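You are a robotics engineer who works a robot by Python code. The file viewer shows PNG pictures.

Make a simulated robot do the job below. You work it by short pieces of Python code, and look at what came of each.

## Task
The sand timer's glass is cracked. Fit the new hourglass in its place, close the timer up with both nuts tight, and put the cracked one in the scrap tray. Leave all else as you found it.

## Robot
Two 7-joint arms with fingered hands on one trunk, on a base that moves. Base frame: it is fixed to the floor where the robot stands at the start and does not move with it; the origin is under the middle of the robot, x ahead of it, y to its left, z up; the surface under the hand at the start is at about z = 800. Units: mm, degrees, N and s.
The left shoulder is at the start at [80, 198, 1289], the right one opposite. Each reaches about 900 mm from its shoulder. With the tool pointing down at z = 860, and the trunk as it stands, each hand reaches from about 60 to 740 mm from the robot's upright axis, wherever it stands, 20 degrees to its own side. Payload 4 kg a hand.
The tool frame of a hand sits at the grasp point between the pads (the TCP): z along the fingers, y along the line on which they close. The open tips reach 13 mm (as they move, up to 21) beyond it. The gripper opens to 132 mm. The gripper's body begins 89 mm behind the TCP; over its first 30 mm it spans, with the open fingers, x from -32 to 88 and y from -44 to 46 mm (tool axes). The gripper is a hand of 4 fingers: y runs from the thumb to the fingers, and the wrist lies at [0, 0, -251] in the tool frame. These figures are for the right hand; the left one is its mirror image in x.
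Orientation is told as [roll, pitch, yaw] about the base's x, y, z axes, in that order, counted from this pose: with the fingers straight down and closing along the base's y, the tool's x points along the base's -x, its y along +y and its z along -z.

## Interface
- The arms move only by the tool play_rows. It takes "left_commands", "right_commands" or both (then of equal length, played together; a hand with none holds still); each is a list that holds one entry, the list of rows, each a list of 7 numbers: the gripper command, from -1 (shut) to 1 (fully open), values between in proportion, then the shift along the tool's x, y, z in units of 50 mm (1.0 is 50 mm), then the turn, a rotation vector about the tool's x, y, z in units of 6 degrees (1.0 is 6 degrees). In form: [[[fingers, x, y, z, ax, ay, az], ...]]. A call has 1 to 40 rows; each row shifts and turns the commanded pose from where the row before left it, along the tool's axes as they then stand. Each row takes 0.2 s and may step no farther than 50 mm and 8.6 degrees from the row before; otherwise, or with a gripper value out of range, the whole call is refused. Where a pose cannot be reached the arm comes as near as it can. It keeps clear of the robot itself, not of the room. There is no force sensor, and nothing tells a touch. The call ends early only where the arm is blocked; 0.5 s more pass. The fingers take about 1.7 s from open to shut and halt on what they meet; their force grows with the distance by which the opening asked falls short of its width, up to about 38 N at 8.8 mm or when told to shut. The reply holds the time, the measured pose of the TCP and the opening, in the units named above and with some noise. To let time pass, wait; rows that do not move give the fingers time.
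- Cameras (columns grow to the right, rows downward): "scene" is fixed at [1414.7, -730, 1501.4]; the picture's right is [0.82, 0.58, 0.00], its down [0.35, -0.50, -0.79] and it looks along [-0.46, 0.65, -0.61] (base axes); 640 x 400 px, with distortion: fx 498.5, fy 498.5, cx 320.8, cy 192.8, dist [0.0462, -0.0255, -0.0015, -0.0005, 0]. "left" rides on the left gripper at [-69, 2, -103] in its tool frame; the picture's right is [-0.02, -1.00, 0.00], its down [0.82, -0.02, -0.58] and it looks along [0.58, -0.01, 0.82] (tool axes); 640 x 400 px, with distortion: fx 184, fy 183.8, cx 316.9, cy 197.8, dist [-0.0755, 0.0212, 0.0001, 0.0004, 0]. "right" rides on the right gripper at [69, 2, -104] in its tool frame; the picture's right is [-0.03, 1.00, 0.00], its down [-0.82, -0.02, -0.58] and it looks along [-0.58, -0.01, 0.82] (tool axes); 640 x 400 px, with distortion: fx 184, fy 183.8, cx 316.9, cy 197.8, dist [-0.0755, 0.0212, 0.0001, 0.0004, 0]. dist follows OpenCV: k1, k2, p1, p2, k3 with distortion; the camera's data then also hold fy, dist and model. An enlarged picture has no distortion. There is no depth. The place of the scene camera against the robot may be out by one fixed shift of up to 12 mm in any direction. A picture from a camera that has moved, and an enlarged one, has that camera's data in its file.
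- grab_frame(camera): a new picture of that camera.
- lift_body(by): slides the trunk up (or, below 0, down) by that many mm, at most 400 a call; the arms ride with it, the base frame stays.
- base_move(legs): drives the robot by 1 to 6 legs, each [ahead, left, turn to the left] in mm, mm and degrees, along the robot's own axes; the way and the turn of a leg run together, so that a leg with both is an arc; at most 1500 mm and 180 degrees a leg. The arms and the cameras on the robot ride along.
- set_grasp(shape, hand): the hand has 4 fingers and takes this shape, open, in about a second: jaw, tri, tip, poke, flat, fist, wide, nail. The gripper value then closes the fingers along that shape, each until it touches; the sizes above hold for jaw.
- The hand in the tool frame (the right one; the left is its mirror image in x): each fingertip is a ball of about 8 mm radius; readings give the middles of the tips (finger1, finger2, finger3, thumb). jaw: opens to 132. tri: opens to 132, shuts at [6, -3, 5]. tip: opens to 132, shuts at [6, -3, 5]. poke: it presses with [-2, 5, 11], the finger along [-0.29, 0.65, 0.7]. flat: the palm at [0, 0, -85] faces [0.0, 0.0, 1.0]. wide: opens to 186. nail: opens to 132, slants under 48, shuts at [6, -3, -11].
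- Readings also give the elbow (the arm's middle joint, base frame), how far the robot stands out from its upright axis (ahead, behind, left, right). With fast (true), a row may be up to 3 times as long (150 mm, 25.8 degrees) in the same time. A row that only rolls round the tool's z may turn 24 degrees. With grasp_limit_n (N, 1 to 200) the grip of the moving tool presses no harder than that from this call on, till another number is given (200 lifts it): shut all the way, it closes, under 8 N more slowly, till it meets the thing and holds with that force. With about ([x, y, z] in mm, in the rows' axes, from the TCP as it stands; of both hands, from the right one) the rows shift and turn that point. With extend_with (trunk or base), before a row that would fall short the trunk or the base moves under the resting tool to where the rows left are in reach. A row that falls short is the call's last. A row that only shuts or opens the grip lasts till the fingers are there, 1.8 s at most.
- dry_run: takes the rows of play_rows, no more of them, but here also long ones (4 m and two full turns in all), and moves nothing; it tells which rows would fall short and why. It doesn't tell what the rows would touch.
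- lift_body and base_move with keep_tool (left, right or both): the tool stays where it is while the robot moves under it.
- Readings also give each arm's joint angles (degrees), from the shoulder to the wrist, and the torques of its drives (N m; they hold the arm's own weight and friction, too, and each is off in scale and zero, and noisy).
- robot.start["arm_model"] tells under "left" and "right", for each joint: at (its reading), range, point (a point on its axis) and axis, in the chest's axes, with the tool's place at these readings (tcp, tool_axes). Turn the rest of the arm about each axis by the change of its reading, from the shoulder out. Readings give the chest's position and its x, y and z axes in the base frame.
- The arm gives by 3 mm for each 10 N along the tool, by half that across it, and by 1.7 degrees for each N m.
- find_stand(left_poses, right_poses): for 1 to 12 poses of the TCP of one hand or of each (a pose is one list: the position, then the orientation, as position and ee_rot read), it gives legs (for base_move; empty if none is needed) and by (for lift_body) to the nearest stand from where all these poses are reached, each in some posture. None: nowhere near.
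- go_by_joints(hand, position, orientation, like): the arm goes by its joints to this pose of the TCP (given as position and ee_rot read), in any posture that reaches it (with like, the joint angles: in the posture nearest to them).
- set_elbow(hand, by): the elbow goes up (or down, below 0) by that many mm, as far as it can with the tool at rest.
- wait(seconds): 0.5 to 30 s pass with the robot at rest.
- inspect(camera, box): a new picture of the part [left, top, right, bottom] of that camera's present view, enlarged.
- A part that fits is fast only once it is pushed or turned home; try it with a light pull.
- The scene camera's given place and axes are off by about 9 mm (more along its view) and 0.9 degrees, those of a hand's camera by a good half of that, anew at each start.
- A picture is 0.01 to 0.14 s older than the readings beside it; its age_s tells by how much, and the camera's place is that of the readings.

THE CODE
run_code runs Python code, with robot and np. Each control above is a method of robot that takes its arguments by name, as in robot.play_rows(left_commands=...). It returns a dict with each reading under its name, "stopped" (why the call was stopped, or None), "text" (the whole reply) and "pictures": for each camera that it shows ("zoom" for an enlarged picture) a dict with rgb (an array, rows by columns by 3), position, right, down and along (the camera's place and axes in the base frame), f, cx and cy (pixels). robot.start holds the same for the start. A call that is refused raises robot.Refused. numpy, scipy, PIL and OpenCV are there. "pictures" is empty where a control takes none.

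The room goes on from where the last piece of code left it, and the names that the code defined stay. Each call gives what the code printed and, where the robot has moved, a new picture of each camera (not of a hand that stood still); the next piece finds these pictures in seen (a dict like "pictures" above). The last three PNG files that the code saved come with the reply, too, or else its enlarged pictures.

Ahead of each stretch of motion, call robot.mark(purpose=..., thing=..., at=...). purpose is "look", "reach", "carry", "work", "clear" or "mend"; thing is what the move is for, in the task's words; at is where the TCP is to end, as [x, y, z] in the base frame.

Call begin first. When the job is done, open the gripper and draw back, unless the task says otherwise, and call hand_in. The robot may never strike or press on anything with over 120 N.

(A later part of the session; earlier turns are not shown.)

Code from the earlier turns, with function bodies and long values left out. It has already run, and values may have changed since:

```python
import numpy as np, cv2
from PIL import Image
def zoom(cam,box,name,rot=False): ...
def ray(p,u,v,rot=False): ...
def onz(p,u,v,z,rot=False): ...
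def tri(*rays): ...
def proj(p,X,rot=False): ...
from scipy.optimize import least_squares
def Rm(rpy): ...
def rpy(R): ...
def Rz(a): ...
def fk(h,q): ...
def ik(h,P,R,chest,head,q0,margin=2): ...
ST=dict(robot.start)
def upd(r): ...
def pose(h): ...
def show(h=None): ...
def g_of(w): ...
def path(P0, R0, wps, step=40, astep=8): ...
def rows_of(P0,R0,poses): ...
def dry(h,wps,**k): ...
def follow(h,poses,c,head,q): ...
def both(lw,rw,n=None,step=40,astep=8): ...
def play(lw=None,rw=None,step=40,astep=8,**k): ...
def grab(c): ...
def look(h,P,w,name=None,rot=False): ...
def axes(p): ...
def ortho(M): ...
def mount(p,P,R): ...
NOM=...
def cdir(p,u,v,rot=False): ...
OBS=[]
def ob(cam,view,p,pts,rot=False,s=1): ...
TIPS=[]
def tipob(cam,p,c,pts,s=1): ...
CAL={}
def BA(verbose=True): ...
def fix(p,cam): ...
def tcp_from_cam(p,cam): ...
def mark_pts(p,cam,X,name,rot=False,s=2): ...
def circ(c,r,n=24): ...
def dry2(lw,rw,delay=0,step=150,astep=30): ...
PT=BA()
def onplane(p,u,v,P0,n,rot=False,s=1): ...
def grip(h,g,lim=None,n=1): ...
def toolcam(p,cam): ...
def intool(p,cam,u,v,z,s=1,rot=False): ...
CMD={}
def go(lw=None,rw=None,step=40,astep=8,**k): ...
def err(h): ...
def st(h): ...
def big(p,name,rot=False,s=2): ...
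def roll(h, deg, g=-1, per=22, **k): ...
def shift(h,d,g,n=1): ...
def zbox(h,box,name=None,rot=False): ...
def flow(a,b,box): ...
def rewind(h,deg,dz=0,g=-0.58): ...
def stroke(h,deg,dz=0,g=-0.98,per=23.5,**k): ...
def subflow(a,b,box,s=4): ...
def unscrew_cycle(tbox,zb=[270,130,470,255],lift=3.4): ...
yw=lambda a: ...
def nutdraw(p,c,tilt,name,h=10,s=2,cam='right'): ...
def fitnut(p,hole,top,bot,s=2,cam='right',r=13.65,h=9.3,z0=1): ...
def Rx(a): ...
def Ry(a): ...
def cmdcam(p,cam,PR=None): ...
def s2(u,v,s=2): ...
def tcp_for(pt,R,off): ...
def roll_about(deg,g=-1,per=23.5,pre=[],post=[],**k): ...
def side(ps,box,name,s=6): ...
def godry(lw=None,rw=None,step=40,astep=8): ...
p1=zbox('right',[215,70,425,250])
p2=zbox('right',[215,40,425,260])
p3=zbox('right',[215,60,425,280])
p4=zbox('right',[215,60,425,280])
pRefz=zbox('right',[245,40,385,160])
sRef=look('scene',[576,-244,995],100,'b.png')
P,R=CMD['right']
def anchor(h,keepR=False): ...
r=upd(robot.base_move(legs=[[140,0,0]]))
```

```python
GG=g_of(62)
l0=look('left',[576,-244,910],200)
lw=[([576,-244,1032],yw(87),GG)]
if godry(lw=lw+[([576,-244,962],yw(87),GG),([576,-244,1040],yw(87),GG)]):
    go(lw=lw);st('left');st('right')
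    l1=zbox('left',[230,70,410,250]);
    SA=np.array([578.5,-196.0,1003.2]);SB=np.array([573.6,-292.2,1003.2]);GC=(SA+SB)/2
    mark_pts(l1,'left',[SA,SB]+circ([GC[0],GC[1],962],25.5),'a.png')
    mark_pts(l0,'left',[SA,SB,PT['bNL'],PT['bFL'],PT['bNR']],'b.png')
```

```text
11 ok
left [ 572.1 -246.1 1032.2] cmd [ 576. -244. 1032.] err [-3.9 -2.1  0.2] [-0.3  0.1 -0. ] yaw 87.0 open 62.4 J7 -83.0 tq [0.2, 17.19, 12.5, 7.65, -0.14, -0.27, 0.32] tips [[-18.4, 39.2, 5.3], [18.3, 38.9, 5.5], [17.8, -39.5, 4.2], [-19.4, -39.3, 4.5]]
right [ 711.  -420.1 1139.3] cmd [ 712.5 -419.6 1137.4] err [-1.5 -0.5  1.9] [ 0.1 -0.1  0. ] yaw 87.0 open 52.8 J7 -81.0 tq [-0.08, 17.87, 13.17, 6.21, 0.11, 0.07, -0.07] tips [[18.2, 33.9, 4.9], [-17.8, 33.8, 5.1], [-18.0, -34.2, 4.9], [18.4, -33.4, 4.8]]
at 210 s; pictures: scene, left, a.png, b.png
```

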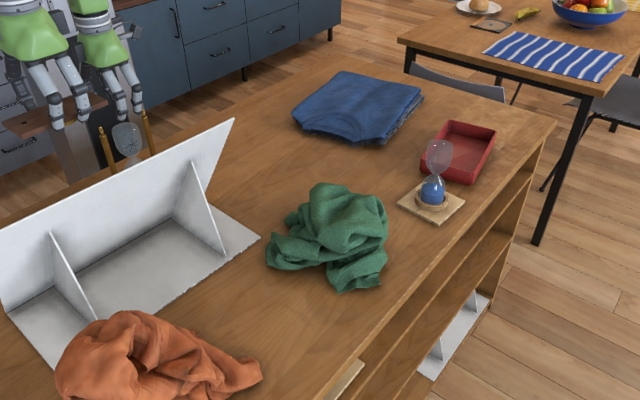

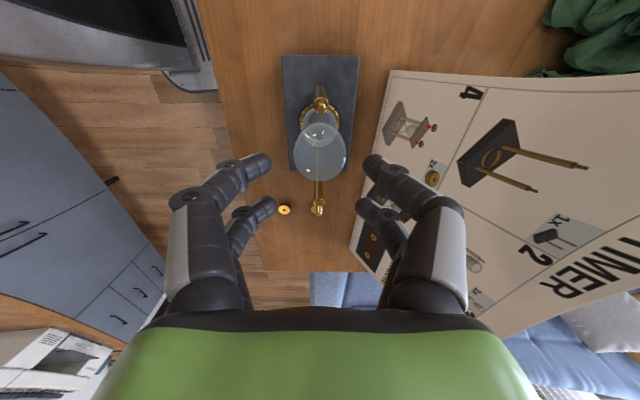

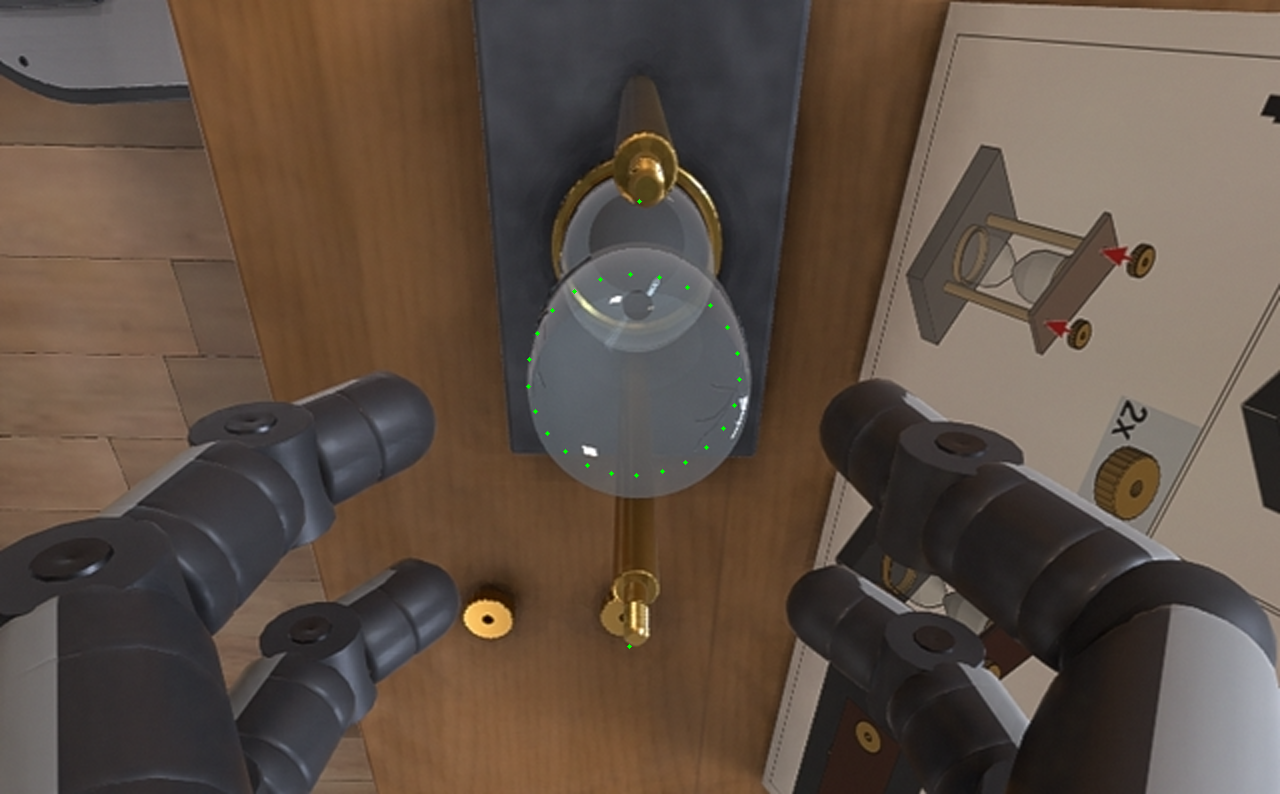

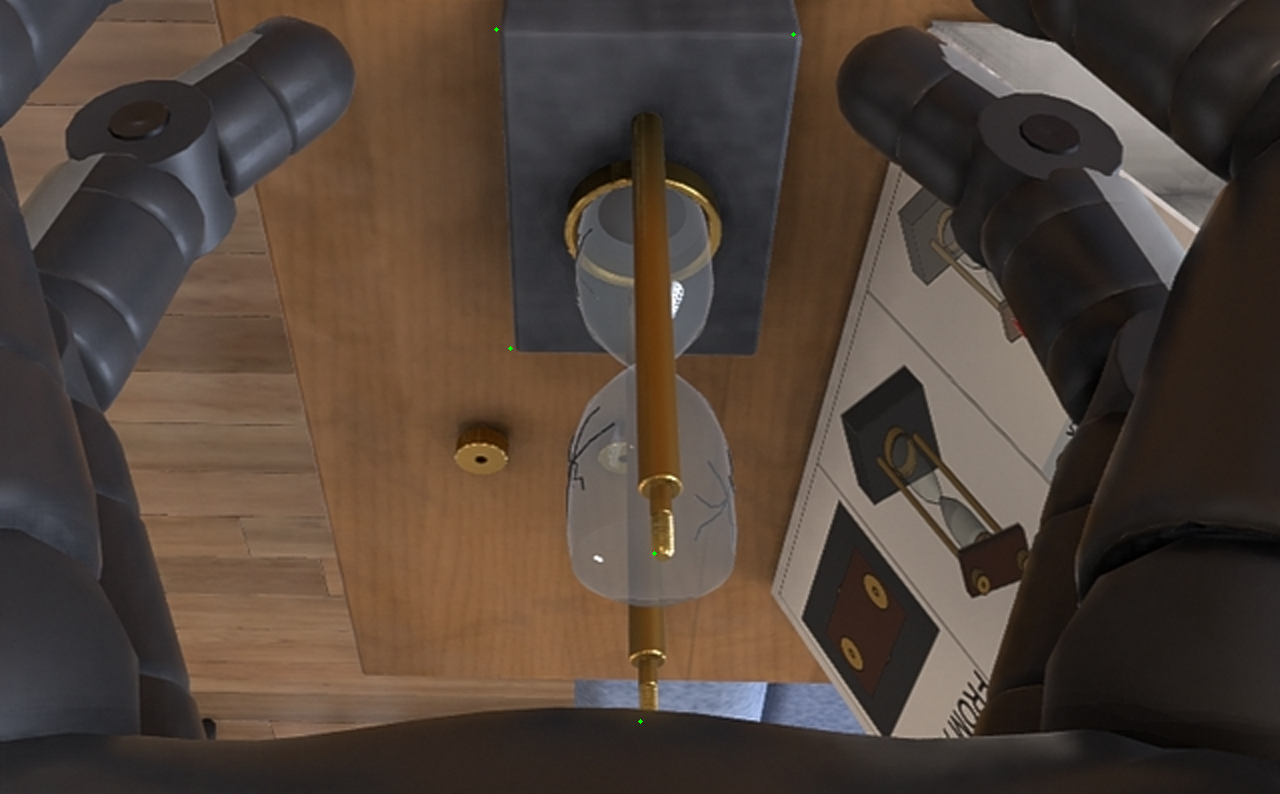

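```python
ob('left','L0_1',l0,dict(sA=(663,555),hA=(660,487),hB=(647,657),bNL=(502,34),bFL=(800,36),bNR=(516,350),bFR=(755,353),tB=(481,459)),s=2)
ob('left','L1_1',l1,dict(sA=(646,190),hA=(646,166),sB=(636,638),hB=(636,589),bNR=(512,453),bFR=(755,456),cBL=(948,4),tB=(487,620)),s=2)
ob('right','r5',p1,dict(sA=(642,684),sB=(620,233),pFL=(530,706),pNL=(756,700),pNR=(804,89)),s=2)
ob('right','r6',p2,dict(sB=(610,372),bFR=(458,88),bNR=(783,70),pNR=(809,209)),s=2)
ob('scene','s',sRef,dict(hA=(481,153),hB=(217,271)))
tipob('left',l1,[-18,39.2,5.1],[(435,423),(383,372)],2);tipob('left',l1,[-18.3,-39.2,5.1],[(820,430),(877,379)],2)
tipob('left',l1,[18,39.2,5.1],[(459,603),(413,559)],2);tipob('left',l1,[18,-39.2,5.1],[(786,608),(832,565)],2)
tipob('left',l0,[18,39.9,5.1],[(355,73),(290,16)],2);tipob('left',l0,[18,-39.9,5.1],[(837,82),(900,27)],2)
def BA(verbose=True):
    names=sorted({o[3] for o in OBS});views=sorted({o[1] for o in OBS});cams=['right','left','scene']
    stands=sorted({v.split('_')[1] for v in views if '_' in v})
    X0=[tri(*[(o[2]['position'],ortho(axes(o[2]))@o[4]) for o in OBS if o[3]==n])[0] for n in names]
    nv=6*len(views);ns=3*len(stands)
    x0=np.r_[np.zeros(18+nv+ns),np.ravel(X0)]
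    pre=[(cams.index(c),views.index(v),stands.index(v.split('_')[1]) if '_' in v else -1,np.array(p['position']),ortho(axes(p)),names.index(n),d[:2]/d[2],min(ff,1500)/1.5) for c,v,p,n,d,ff in OBS]
    def f(x):
        D=x[:18].reshape(3,6);V=x[18:18+nv].reshape(-1,6);S=x[18+nv:18+nv+ns].reshape(-1,3);X=x[18+nv+ns:].reshape(-1,3);r=[]
        for ci,vi,si,o,A,ni,d,w in pre:
            dd=D[ci]+V[vi];o=o+A@dd[:3];B=A@cv2.Rodrigues(np.radians(dd[3:]))[0]
            if si>=0:
                Q=cv2.Rodrigues(np.radians([0,0,S[si,2]]))[0];o=Q@(o-[576,-244,0])+[576+S[si,0],-244+S[si,1],0];B=Q@B
            y=B.T@(X[ni]-o);r+=list((y[:2]/y[2]-d)*w)
        for cam,c,d in TIPS:
            t,A=NOM[cam];dd=D[cams.index(cam)];o=t+A@dd[:3];w=A@cv2.Rodrigues(np.radians(dd[3:]))[0]@d
            r.append((np.linalg.norm(np.cross(c-o,w))-8)/0.5)
        r+=list((D[:2]/[4,4,4,.4,.4,.4]).ravel())+list(D[2]/[9,9,10,.6,.6,.6])+list((V/[.7,.7,.7,.13,.13,.13]).ravel())+list((S/[4,4,.3]).ravel())
        for a,b in(('sA','hA'),('sB','hB')): r+=list((X[names.index(a)]-X[names.index(b)])[:2]/.2)
        for a,b in(('sA','sB'),('hA','hB'),('nA','nB'),('bNL','bNR'),('bFL','bFR'),('bNL','bFL'),('pNL','pFL'),('pNL','pNR')): r.append((X[names.index(a)]-X[names.index(b)])[2]/.3)
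        return np.array(r)
    s=least_squares(f,x0,loss='soft_l1',f_scale=1.5,max_nfev=40);x=s.x
    for i,c in enumerate(cams):CAL[c]=x[6*i:6*i+6]
    PT=dict(zip(names,x[18+nv+ns:].reshape(-1,3)))
    print({c:np.round(v,2).tolist() for c,v in CAL.items()},'stands',x[18+nv:18+nv+ns])
    print(PT)
    rr=s.fun[:2*len(OBS)].reshape(-1,2)*1.5
    print([(o[1],o[3],np.round(q,1).tolist()) for o,q in zip(OBS,rr) if np.abs(q).max()>2])
    print('tips',s.fun[2*len(OBS):2*len(OBS)+len(TIPS)]*.5)
    print(dict(zip(views,np.round(x[18:18+nv].reshape(-1,6),1).tolist())))
    return PT
CAL0=dict(CAL);PT=BA()
```

```text
{'right': [1.61, -6.37, -2.23, -0.06, -0.72, 0.34], 'left': [3.41, 0.99, -8.05, -0.19, -0.55, 0.19], 'scene': [-2.43, 3.08, 1.63, -0.05, -0.2, -0.34]} stands [-1.4 -0.7 -0.1]
{'bFL': array([ 634.4, -157.6,  831.5]), 'bFR': array([ 625.7, -335. ,  831.5]), 'bNL': array([ 527.3, -152.4,  831.6]), 'bNLb': array([ 527.3, -152.1,  804.1]), 'bNR': array([ 518.4, -329.8,  831.7]), 'cBL': array([ 687.6, -174.5,  805.4]), 'hA': array([ 578.8, -195.3,  984.2]), 'hB': array([ 574.3, -291.4,  984.2]), 'nA': array([ 578.8, -196. , 1006.5]), 'nB': array([ 573.6, -291.9, 1006.5]), 'pFL': array([ 608.6, -179.9,  992.2]), 'pNL': array([ 551.2, -176.7,  992.4]), 'pNLb': array([ 551.3, -176.8,  984.7]), 'pNR': array([ 544.6, -307.8,  992.3]), 'sA': array([ 578.8, -195.3, 1003.6]), 'sB': array([ 574.3, -291.4, 1003.6]), 'tB': array([ 489.1, -440.4,  813.3])}
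[('l1', 'bNL', [2.8, -1.3]), ('l1', 'bNLb', [-2.9, 0.7])]
tips [-0.4  0.3  0.  -0.4  0.4  0.1 -0.2 -0.  -0.2 -0.3  0.1 -0.3  0.1 -0.2  0.3  0.1 -0.  -0.5  0.3 -0.6  0.2  0.3 -0.2  0.2  0.1  0.   0.5  0.1  0.3
  0.2  0.4  0. ]
{'L0_1': [-0.2, -0.3, 0.0, 0.0, -0.1, 0.0], 'L1_1': [0.2, 0.3, 0.0, -0.0, 0.0, 0.0], 'l1': [0.1, 0.1, 0.2, -0.0, -0.0, -0.0], 'l3': [-0.1, -0.1, 0.2, 0.0, 0.0, -0.0], 'l4': [-1.7, 0.2, 0.3, -0.1, -0.2, -0.0], 'r0': [0.0, 0.2, -1.0, -0.0, 0.0, 0.0], 'r1': [0.2, 0.2, -0.1, -0.0, 0.0, -0.1], 'r2': [-0.1, -1.2, -0.2, 0.0, 0.0, 0.0], 'r3': [0.2, -0.7, 0.0, 0.1, -0.0, -0.0], 'r5': [-0.4, 0.4, 0.4, -0.0, -0.1, 0.0], 'r6': [0.4, -0.5, -0.3, -0.0, 0.0, 0.0], 's': [-0.0, 0.0, 0.0, -0.0, -0.0, -0.0]}
at 210 s; pictures: none, as the robot has not moved
```

```python
CAL['right']=CAL0['right']
def pair(p,cam,uvA,uvB,dist=96.2,z0=30,s=2):
    zs=np.linspace(z0-15,z0+15,301);ds=[np.linalg.norm(intool(p,cam,*uvA,z,s)-intool(p,cam,*uvB,z,s)) for z in zs]
    z=np.interp(dist,ds,zs);return intool(p,cam,*uvA,z,s),intool(p,cam,*uvB,z,s)
a,b=pair(l1,'left',(646,190),(636,638));a2,b2=pair(l1,'left',(646,166),(636,589),z0=48);print(a,b,a2,b2)
print('glass',intool(l1,'left',527,380,70,2),intool(l1,'left',751,380,70,2),'waist',intool(l1,'left',637,305,124,2))
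mid=(a+b+a2+b2)/4;print(mid)
P,R=CMD['left'];Pg=P+R@[mid[0],mid[1],0];print(Pg)
go(lw=[([Pg[0],Pg[1],1012],R,GG,1),([Pg[0],Pg[1],962],R,GG,3)]);st('left')
l2=zbox('left',[220,80,420,280]);big(l2,'a.png');sG=look('scene',[576,-244,975],100,'b.png')
```

```text
[-49.   -2.6  29.7] [47.2 -2.9 29.7] [-49.9  -2.8  47.6] [46.3 -3.  47.6]
glass [ 0.3 24.4 70. ] [ -0.7 -29.9  70. ] waist [ -1.9  -2.4 124. ]
[-1.4 -2.8 38.6]
[ 578.9 -242.8 1032. ]
left [ 574.3 -240.7  962.4] cmd [ 578.9 -242.8  962. ] err [-4.6  2.1  0.4] [-0.3  0.1 -0. ] yaw 87.0 open 62.4 J7 -90.8 tq [0.03, 17.31, 12.74, 7.6, -0.17, -0.18, 0.26] tips [[-18.4, 39.2, 5.3], [18.3, 38.9, 5.5], [17.8, -39.5, 4.2], [-19.4, -39.3, 4.5]]
at 212 s; pictures: scene, left, a.png, b.png
```

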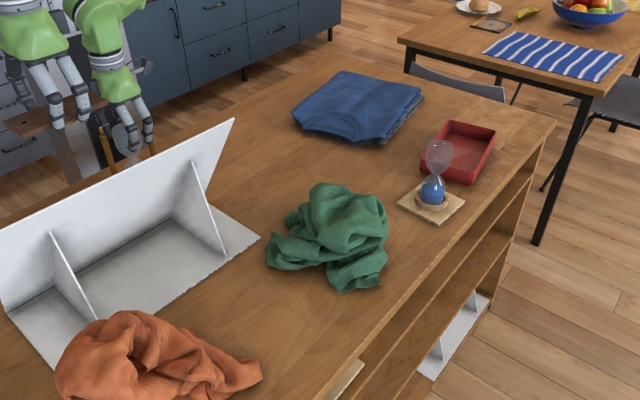

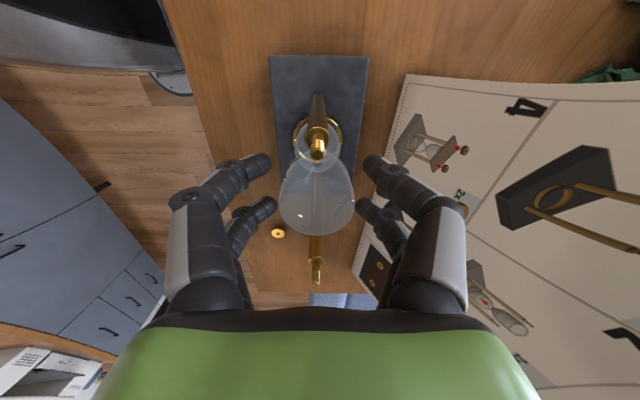

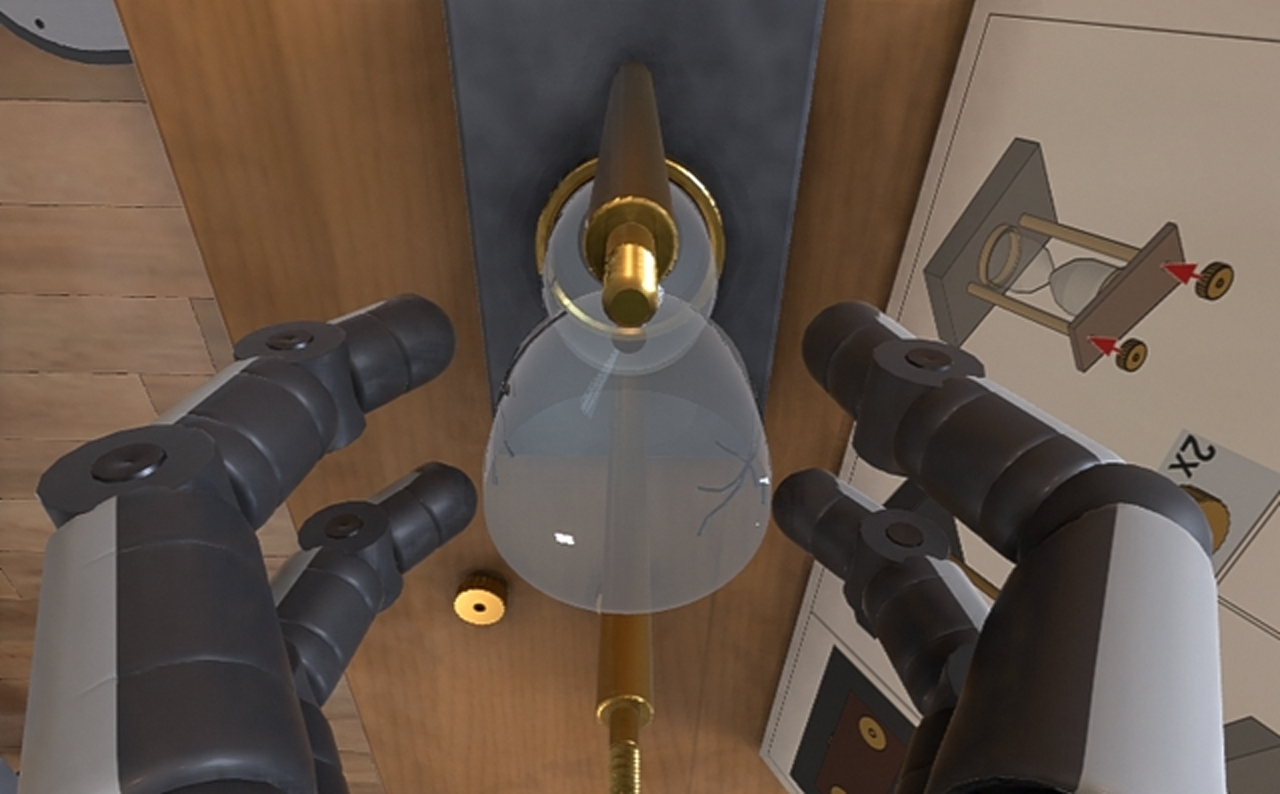

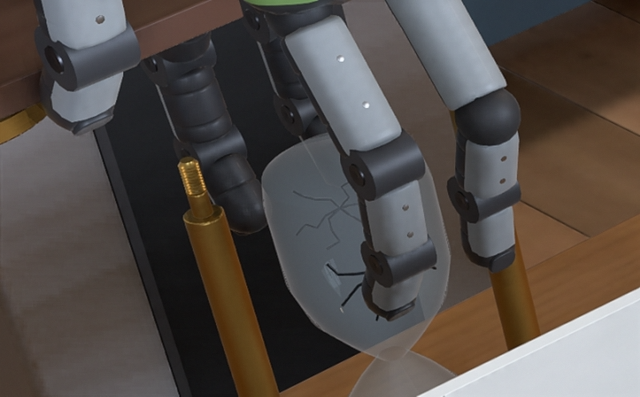

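```python
a2,b2=pair(l2,'left',(631,243),(625,709),z0=-22);print(a2,b2,(a2+b2)/2)
mid=(a2+b2)/2
if np.linalg.norm(mid[:2])<2.0:
    grip('left',-1,10,n=7);st('left')
    lSeat=zbox('left',[220,80,420,280]);big(lSeat,'a.png');lSeatz=zbox('left',[277,100,357,170]);big(lSeatz,'c.png');sG2=look('scene',[576,-244,975],100,'b.png');PRseat=CMD['left']
```

```text
[-44.4  -0.3 -20.6] [ 51.8  -0.6 -20.6] [  3.7  -0.4 -20.6]
at 212 s; pictures: none, as the robot has not moved
```

```python
def tooldraw(p,cam,X,name,s=2,rot=False):
    im=cv2.resize(p['rgb'],None,fx=s,fy=s,interpolation=cv2.INTER_CUBIC)
    for u,v in proj(toolcam(p,cam),np.array(X,float)):cv2.circle(im,(int((u+.5)*s),int((v+.5)*s)),2,(0,255,0),-1)
    im=Image.fromarray(im);(im.rotate(180) if rot else im).save(name)
l3=zbox('left',[267,95,367,180])
m=np.array([3.7,-0.4,0])
tooldraw(l3,'left',circ(m+[0,0,-20.6+984.2-843],31,48)+circ(m+[0,0,-20.6+984.2-843],27.2,48)+circ(m+[-48.1,0.1,-20.6],6)+circ(m+[-48.1,0.1,-40],2,8)+circ(m+[0,0,-20.6+984.2-908],3,8),'a.png')
```

```text
at 212 s; pictures: a.png
```

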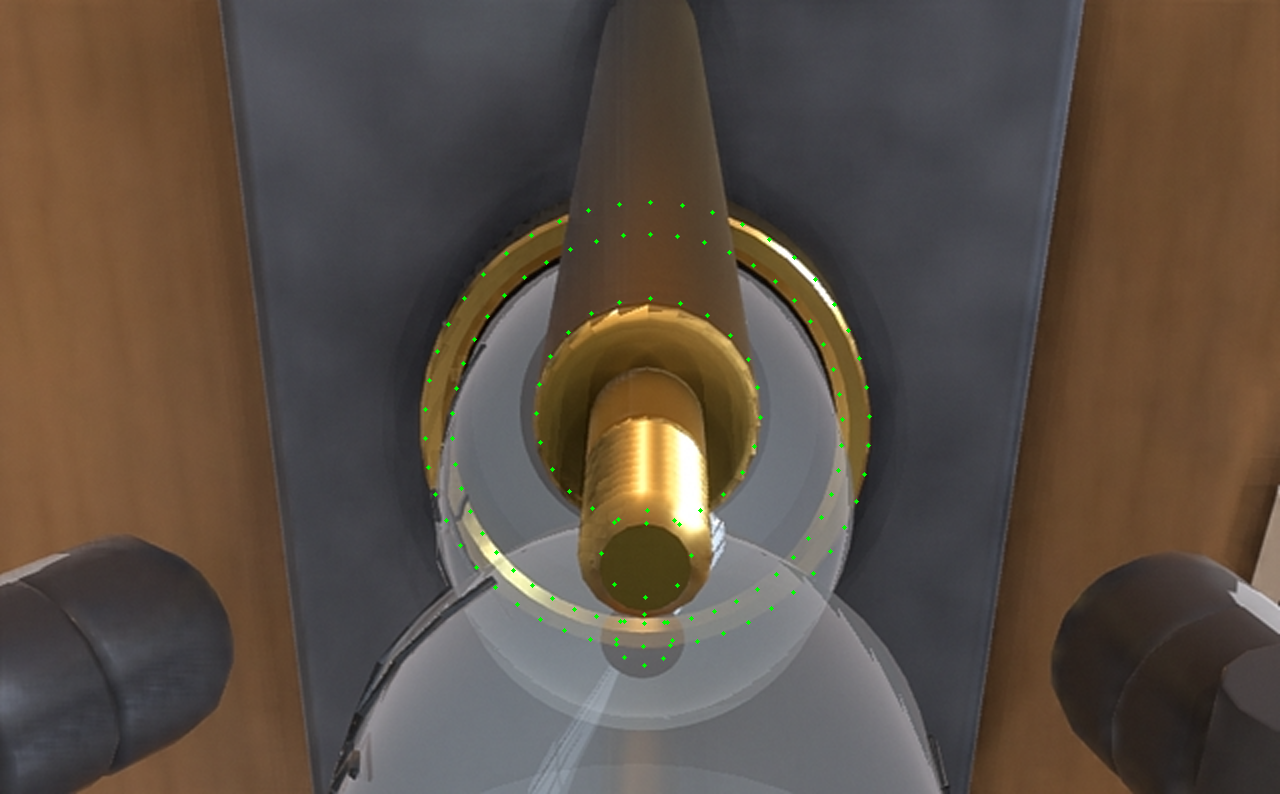

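```python
P,R=CMD['left'];go(lw=[(P+R@[3.8,-0.3,0],R,g_of(54),1)]);st('left')
grip('left',-1,10,n=7);st('left')
lSeat=zbox('left',[220,80,420,280]);big(lSeat,'a.png');lSeatz=zbox('left',[267,95,367,180]);sG2=look('scene',[576,-244,975],100,'b.png');PRseat=CMD['left']
def timer_model(m,dz=0,yawd=0):
    m=np.array(m,float);Q=Rz(yawd)
    X=circ([0,0,984.2-843],31,48)+circ([0,0,984.2-843],27.2,48)+circ([-48.1,0,0],6)+circ([-48.1,0,-19.4],2,8)+circ([48.1,0,0],6,12)+circ([48.1,0,-19.4],2,8)
    return [m+Q@x for x in X]
tooldraw(lSeatz,'left',timer_model([0,0,-20.6]),'c.png')
```

```text
left [ 575.3 -245.8  962. ] cmd [ 579.  -246.6  962. ] err [-3.7  0.8  0. ] [-0.3  0.1 -0. ] yaw 87.0 open 48.8 J7 -90.9 tq [0.13, 17.18, 12.52, 7.52, -0.17, -0.3, 0.24] tips [[-18.3, 30.8, 5.1], [17.6, 30.8, 5.1], [18.4, -29.8, 5.1], [-19.7, -31.8, 5.7]]
left [ 575.4 -245.4  962. ] cmd [ 579.  -246.6  962. ] err [-3.6  1.2  0. ] [-0.3  0.1 -0. ] yaw 87.0 open 33.7 J7 -90.9 tq [-0.16, 17.92, 12.4, 7.47, -0.2, -0.12, 0.29] tips [[-18.0, 25.7, 4.5], [18.1, 24.2, 4.7], [18.0, -22.4, 4.7], [-19.1, -23.9, 4.7]]
at 215 s; pictures: scene, left, a.png, b.png, c.png
```

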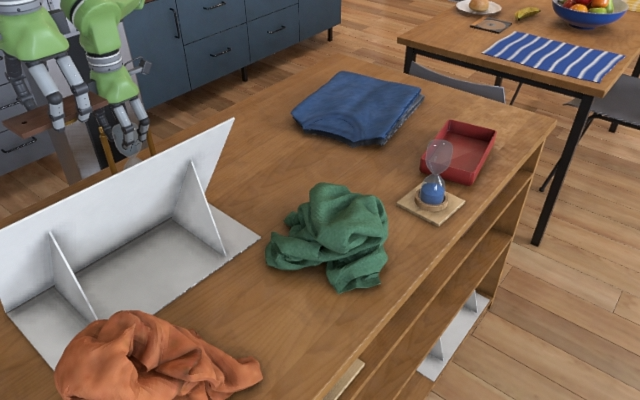

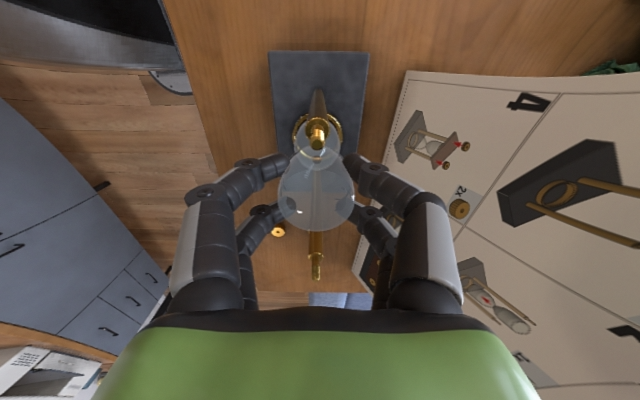

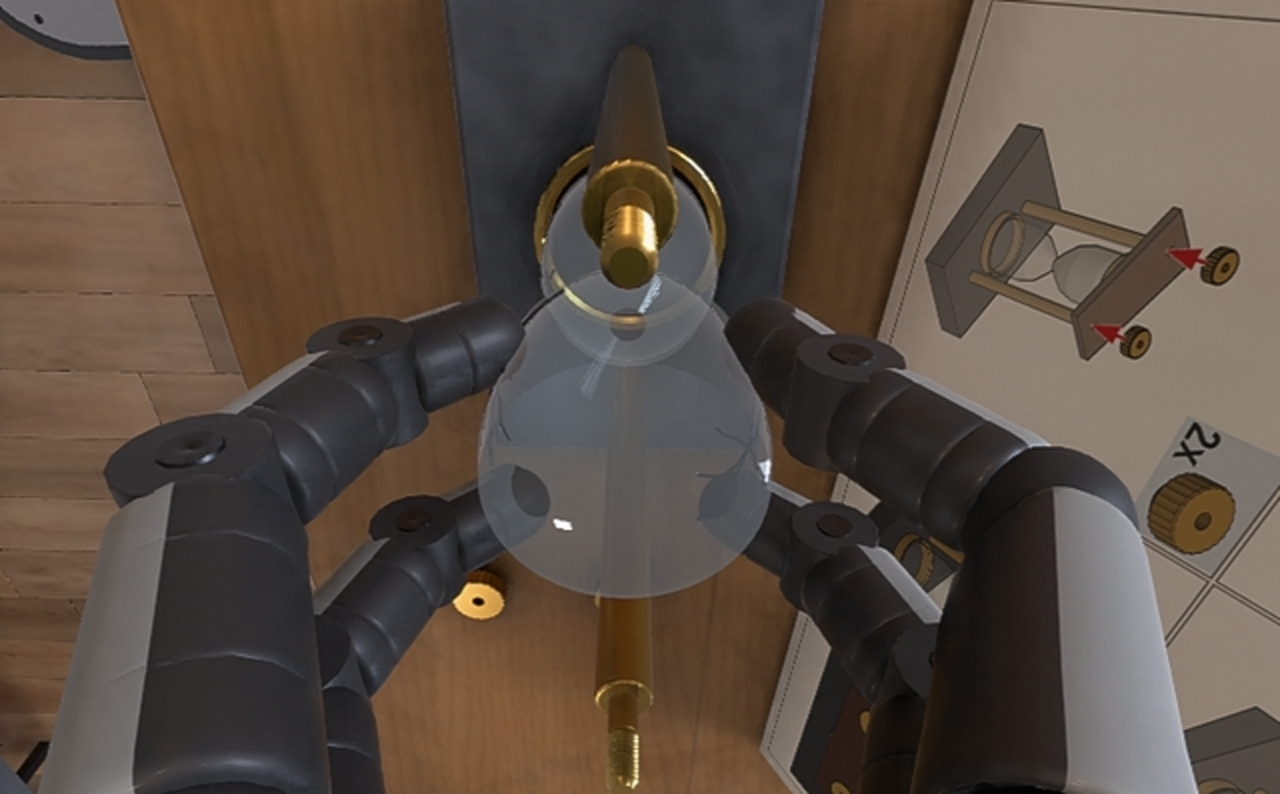

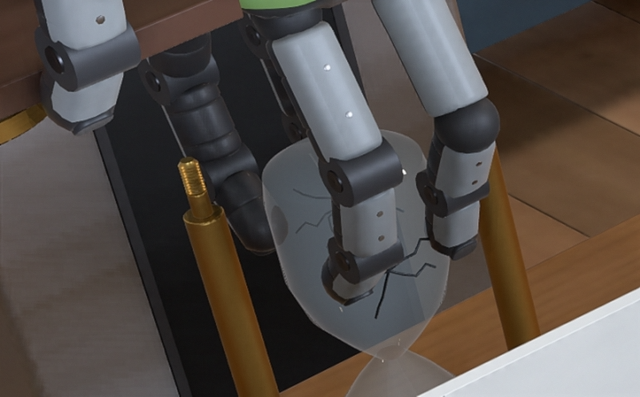

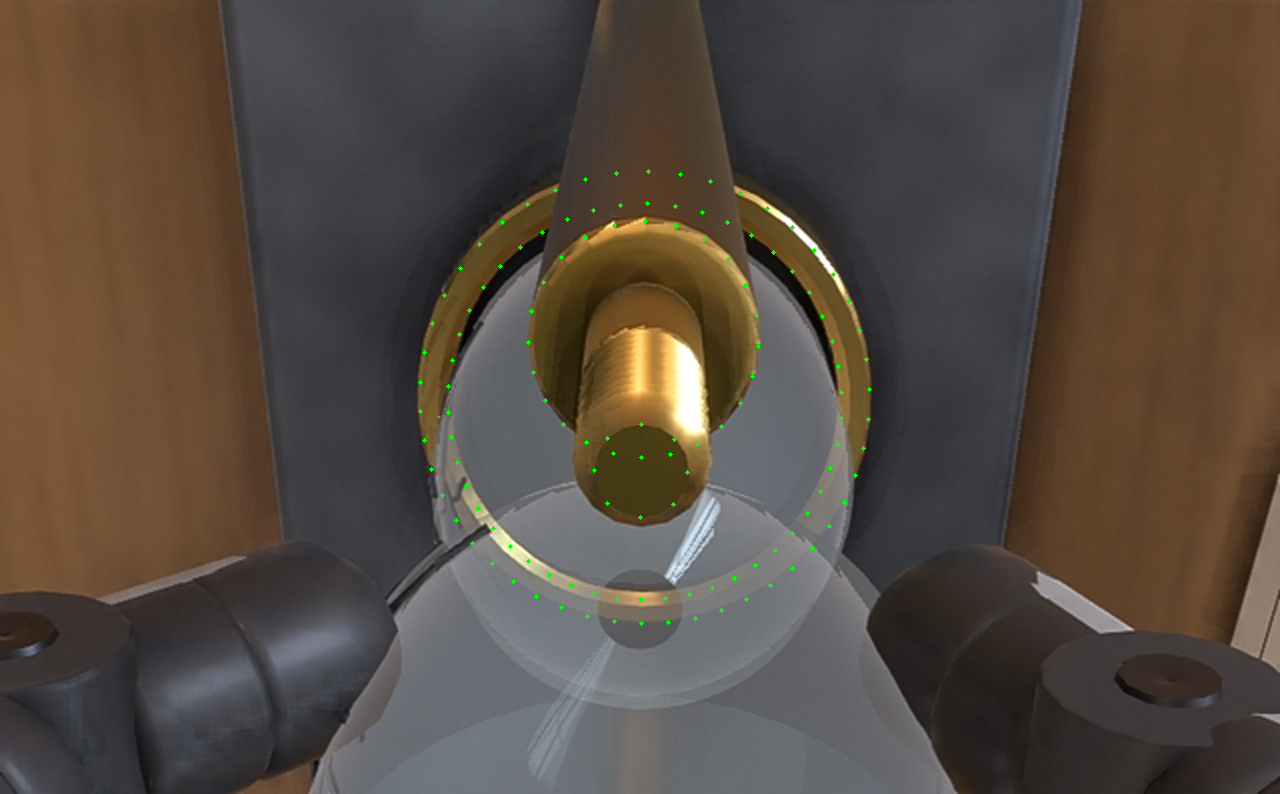

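```python
P,R=CMD['left'];CMD['left']=(P+[-3.6,1.2,0],R);P,R=CMD['left']
robot.mark(purpose='carry',thing='cracked hourglass, to the scrap tray',at=[1080,320,937])
go(lw=[(P+[0,0,5],R,-1,1),(P+[0,0,20],R,-1,2)]);st('left')
l4=zbox('left',[220,80,420,280]);side([lSeat,l4],(170,0,470,397),'a.png',2);sG3=look('scene',[576,-244,975],100,'b.png')
lw=[(P+[0,0,75],R,-1),(P+[62,-2,80],R,-1),([690,-130,1040],R,-1),([786,320,1020],R,-1)]
godry(lw=lw)
```

```text
left [ 576.6 -246.1  982.8] cmd [ 575.4 -245.4  982. ] err [ 1.2 -0.7  0.8] [-0.3  0.1 -0. ] yaw 87.0 open 34.6 J7 -88.6 tq [-0.01, 17.47, 12.65, 7.71, -0.2, -0.3, 0.28] tips [[-18.0, 25.7, 4.5], [18.1, 24.2, 4.7], [18.0, -22.4, 4.7], [-19.1, -23.9, 4.7]]
20 ok
at 216 s; pictures: scene, left, a.png, b.png
```

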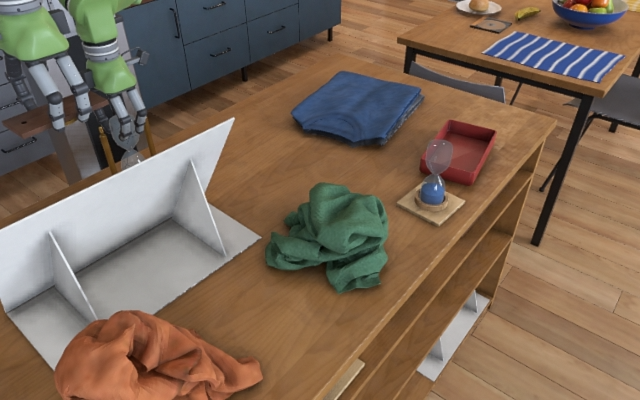

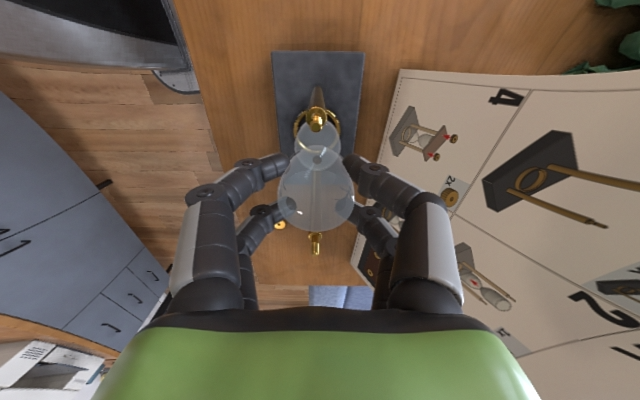

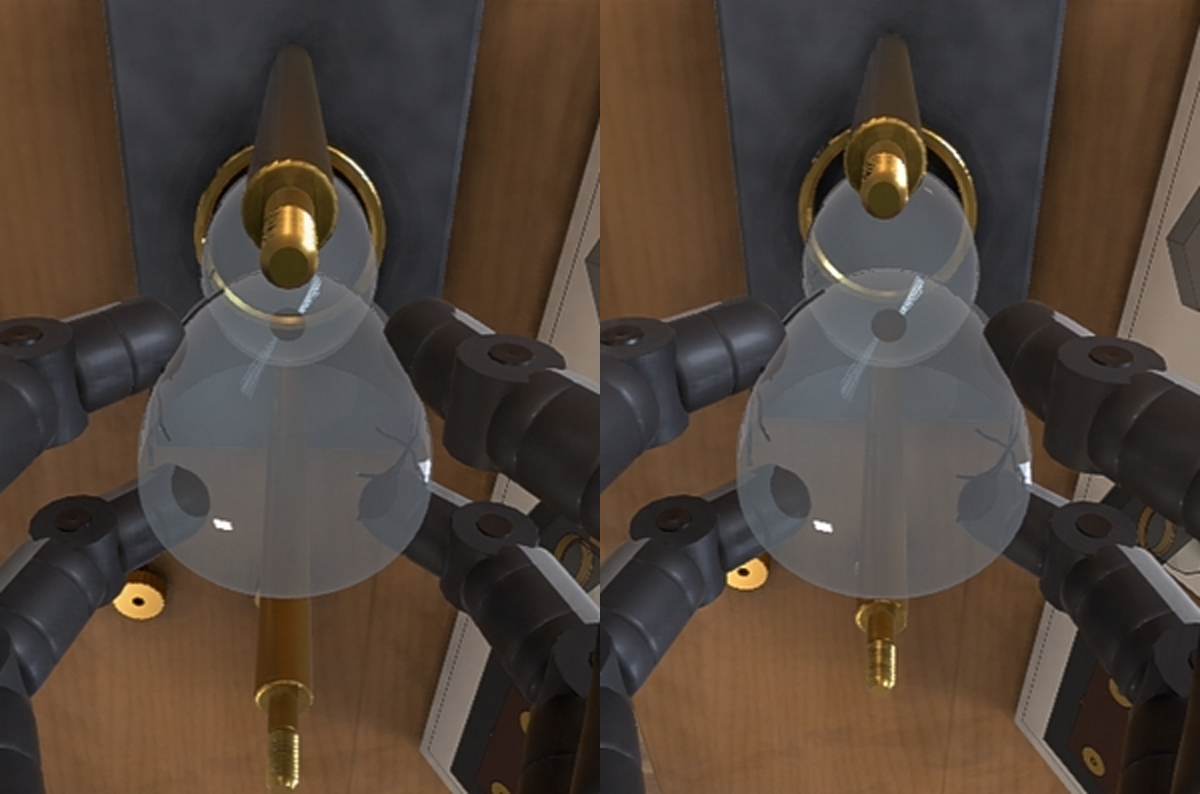

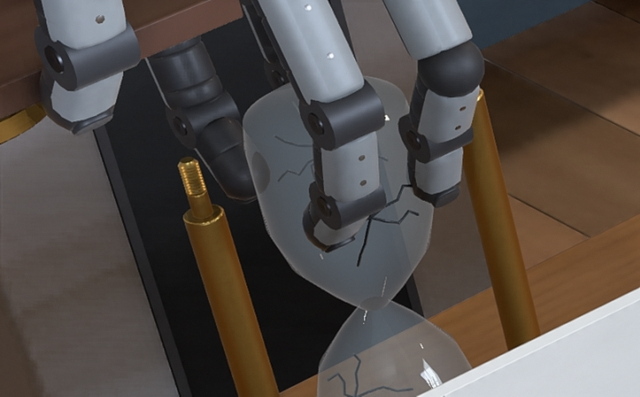

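```python
go(lw=lw[:2],step=30);l5=zbox('left',[150,40,400,260],'b.png')
go(lw=lw[2:]);st('left');print(ST['left_elbow'],ST['right_elbow'],ST['chest position'],ST['stands out'],ST['right_position'])
l6=zbox('left',[220,80,420,280]);side([lSeat,l6],(170,0,470,397),'a.png',2)
```

```text
left [ 785.8  318.3 1020. ] cmd [ 786.  320. 1020.] err [-0.2 -1.7  0. ] [-0.2 -0.2 -0.1] yaw 86.9 open 34.3 J7 -144.3 tq [-0.14, 18.78, 12.74, 7.18, -0.2, -0.22, 0.35] tips [[-18.1, 25.1, 4.8], [17.4, 22.7, 4.5], [18.0, -22.4, 4.7], [-19.1, -23.9, 4.7]]
[482.6, 255.1, 1218.8] [437.1, -294.6, 1302.9] [144.0, 0.2, 1391.4] [710.0, 275.0, 415.0, 513.0] [710.6, -419.7, 1138.6]
at 222 s; pictures: scene, left, b.png, a.png
```

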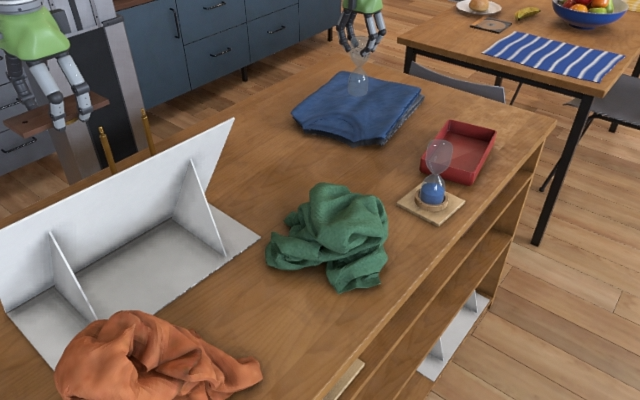

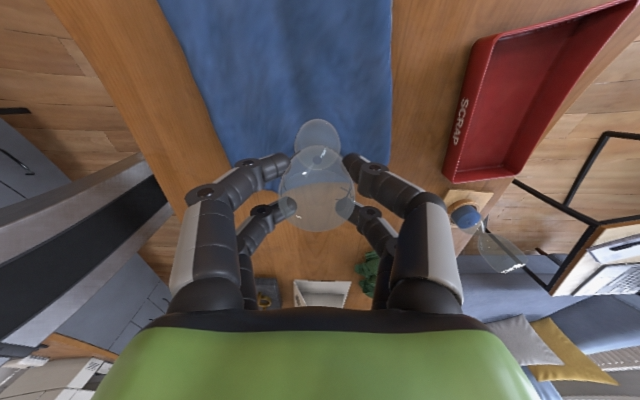

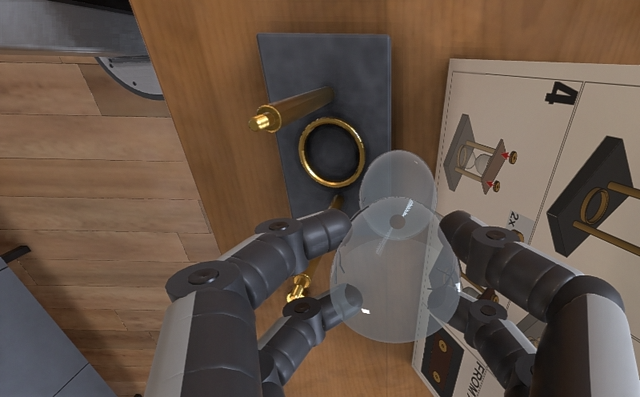

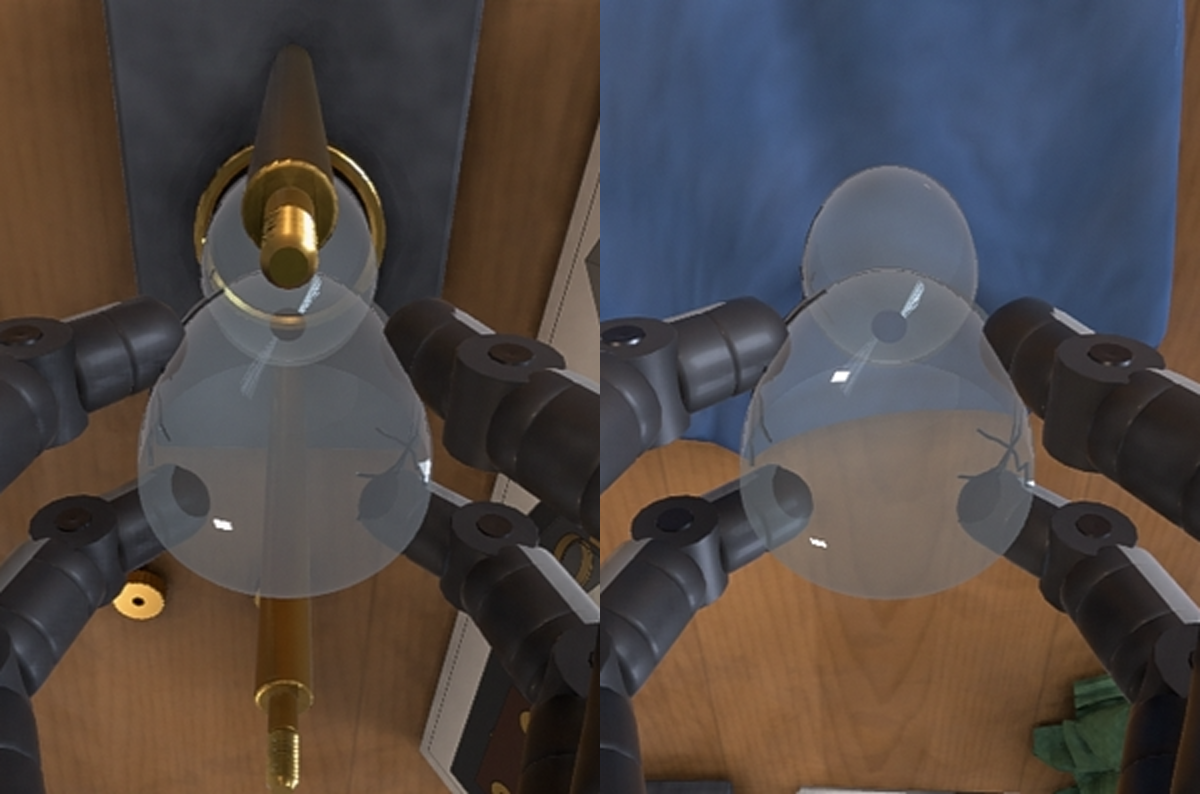

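```python
l7=zbox('left',[430,160,540,290]);big(l7,'a.png');l8=zbox('left',[430,0,640,200]);big(l8,'b.png')
sN=zbox('scene',[395,115,505,230]);big(sN,'c.png')
Lg=fix(grab('left'),'left')
print('edge',[onz(Lg,u,v,800) for u,v in [(5,2),(100,95),(180,220)]])
```

```text
edge [array([403.1, 468.6, 800. ]), array([426.7, 378.6, 800. ]), array([430.,  98., 800.])]
at 222 s; pictures: a.png, b.png, c.png
```

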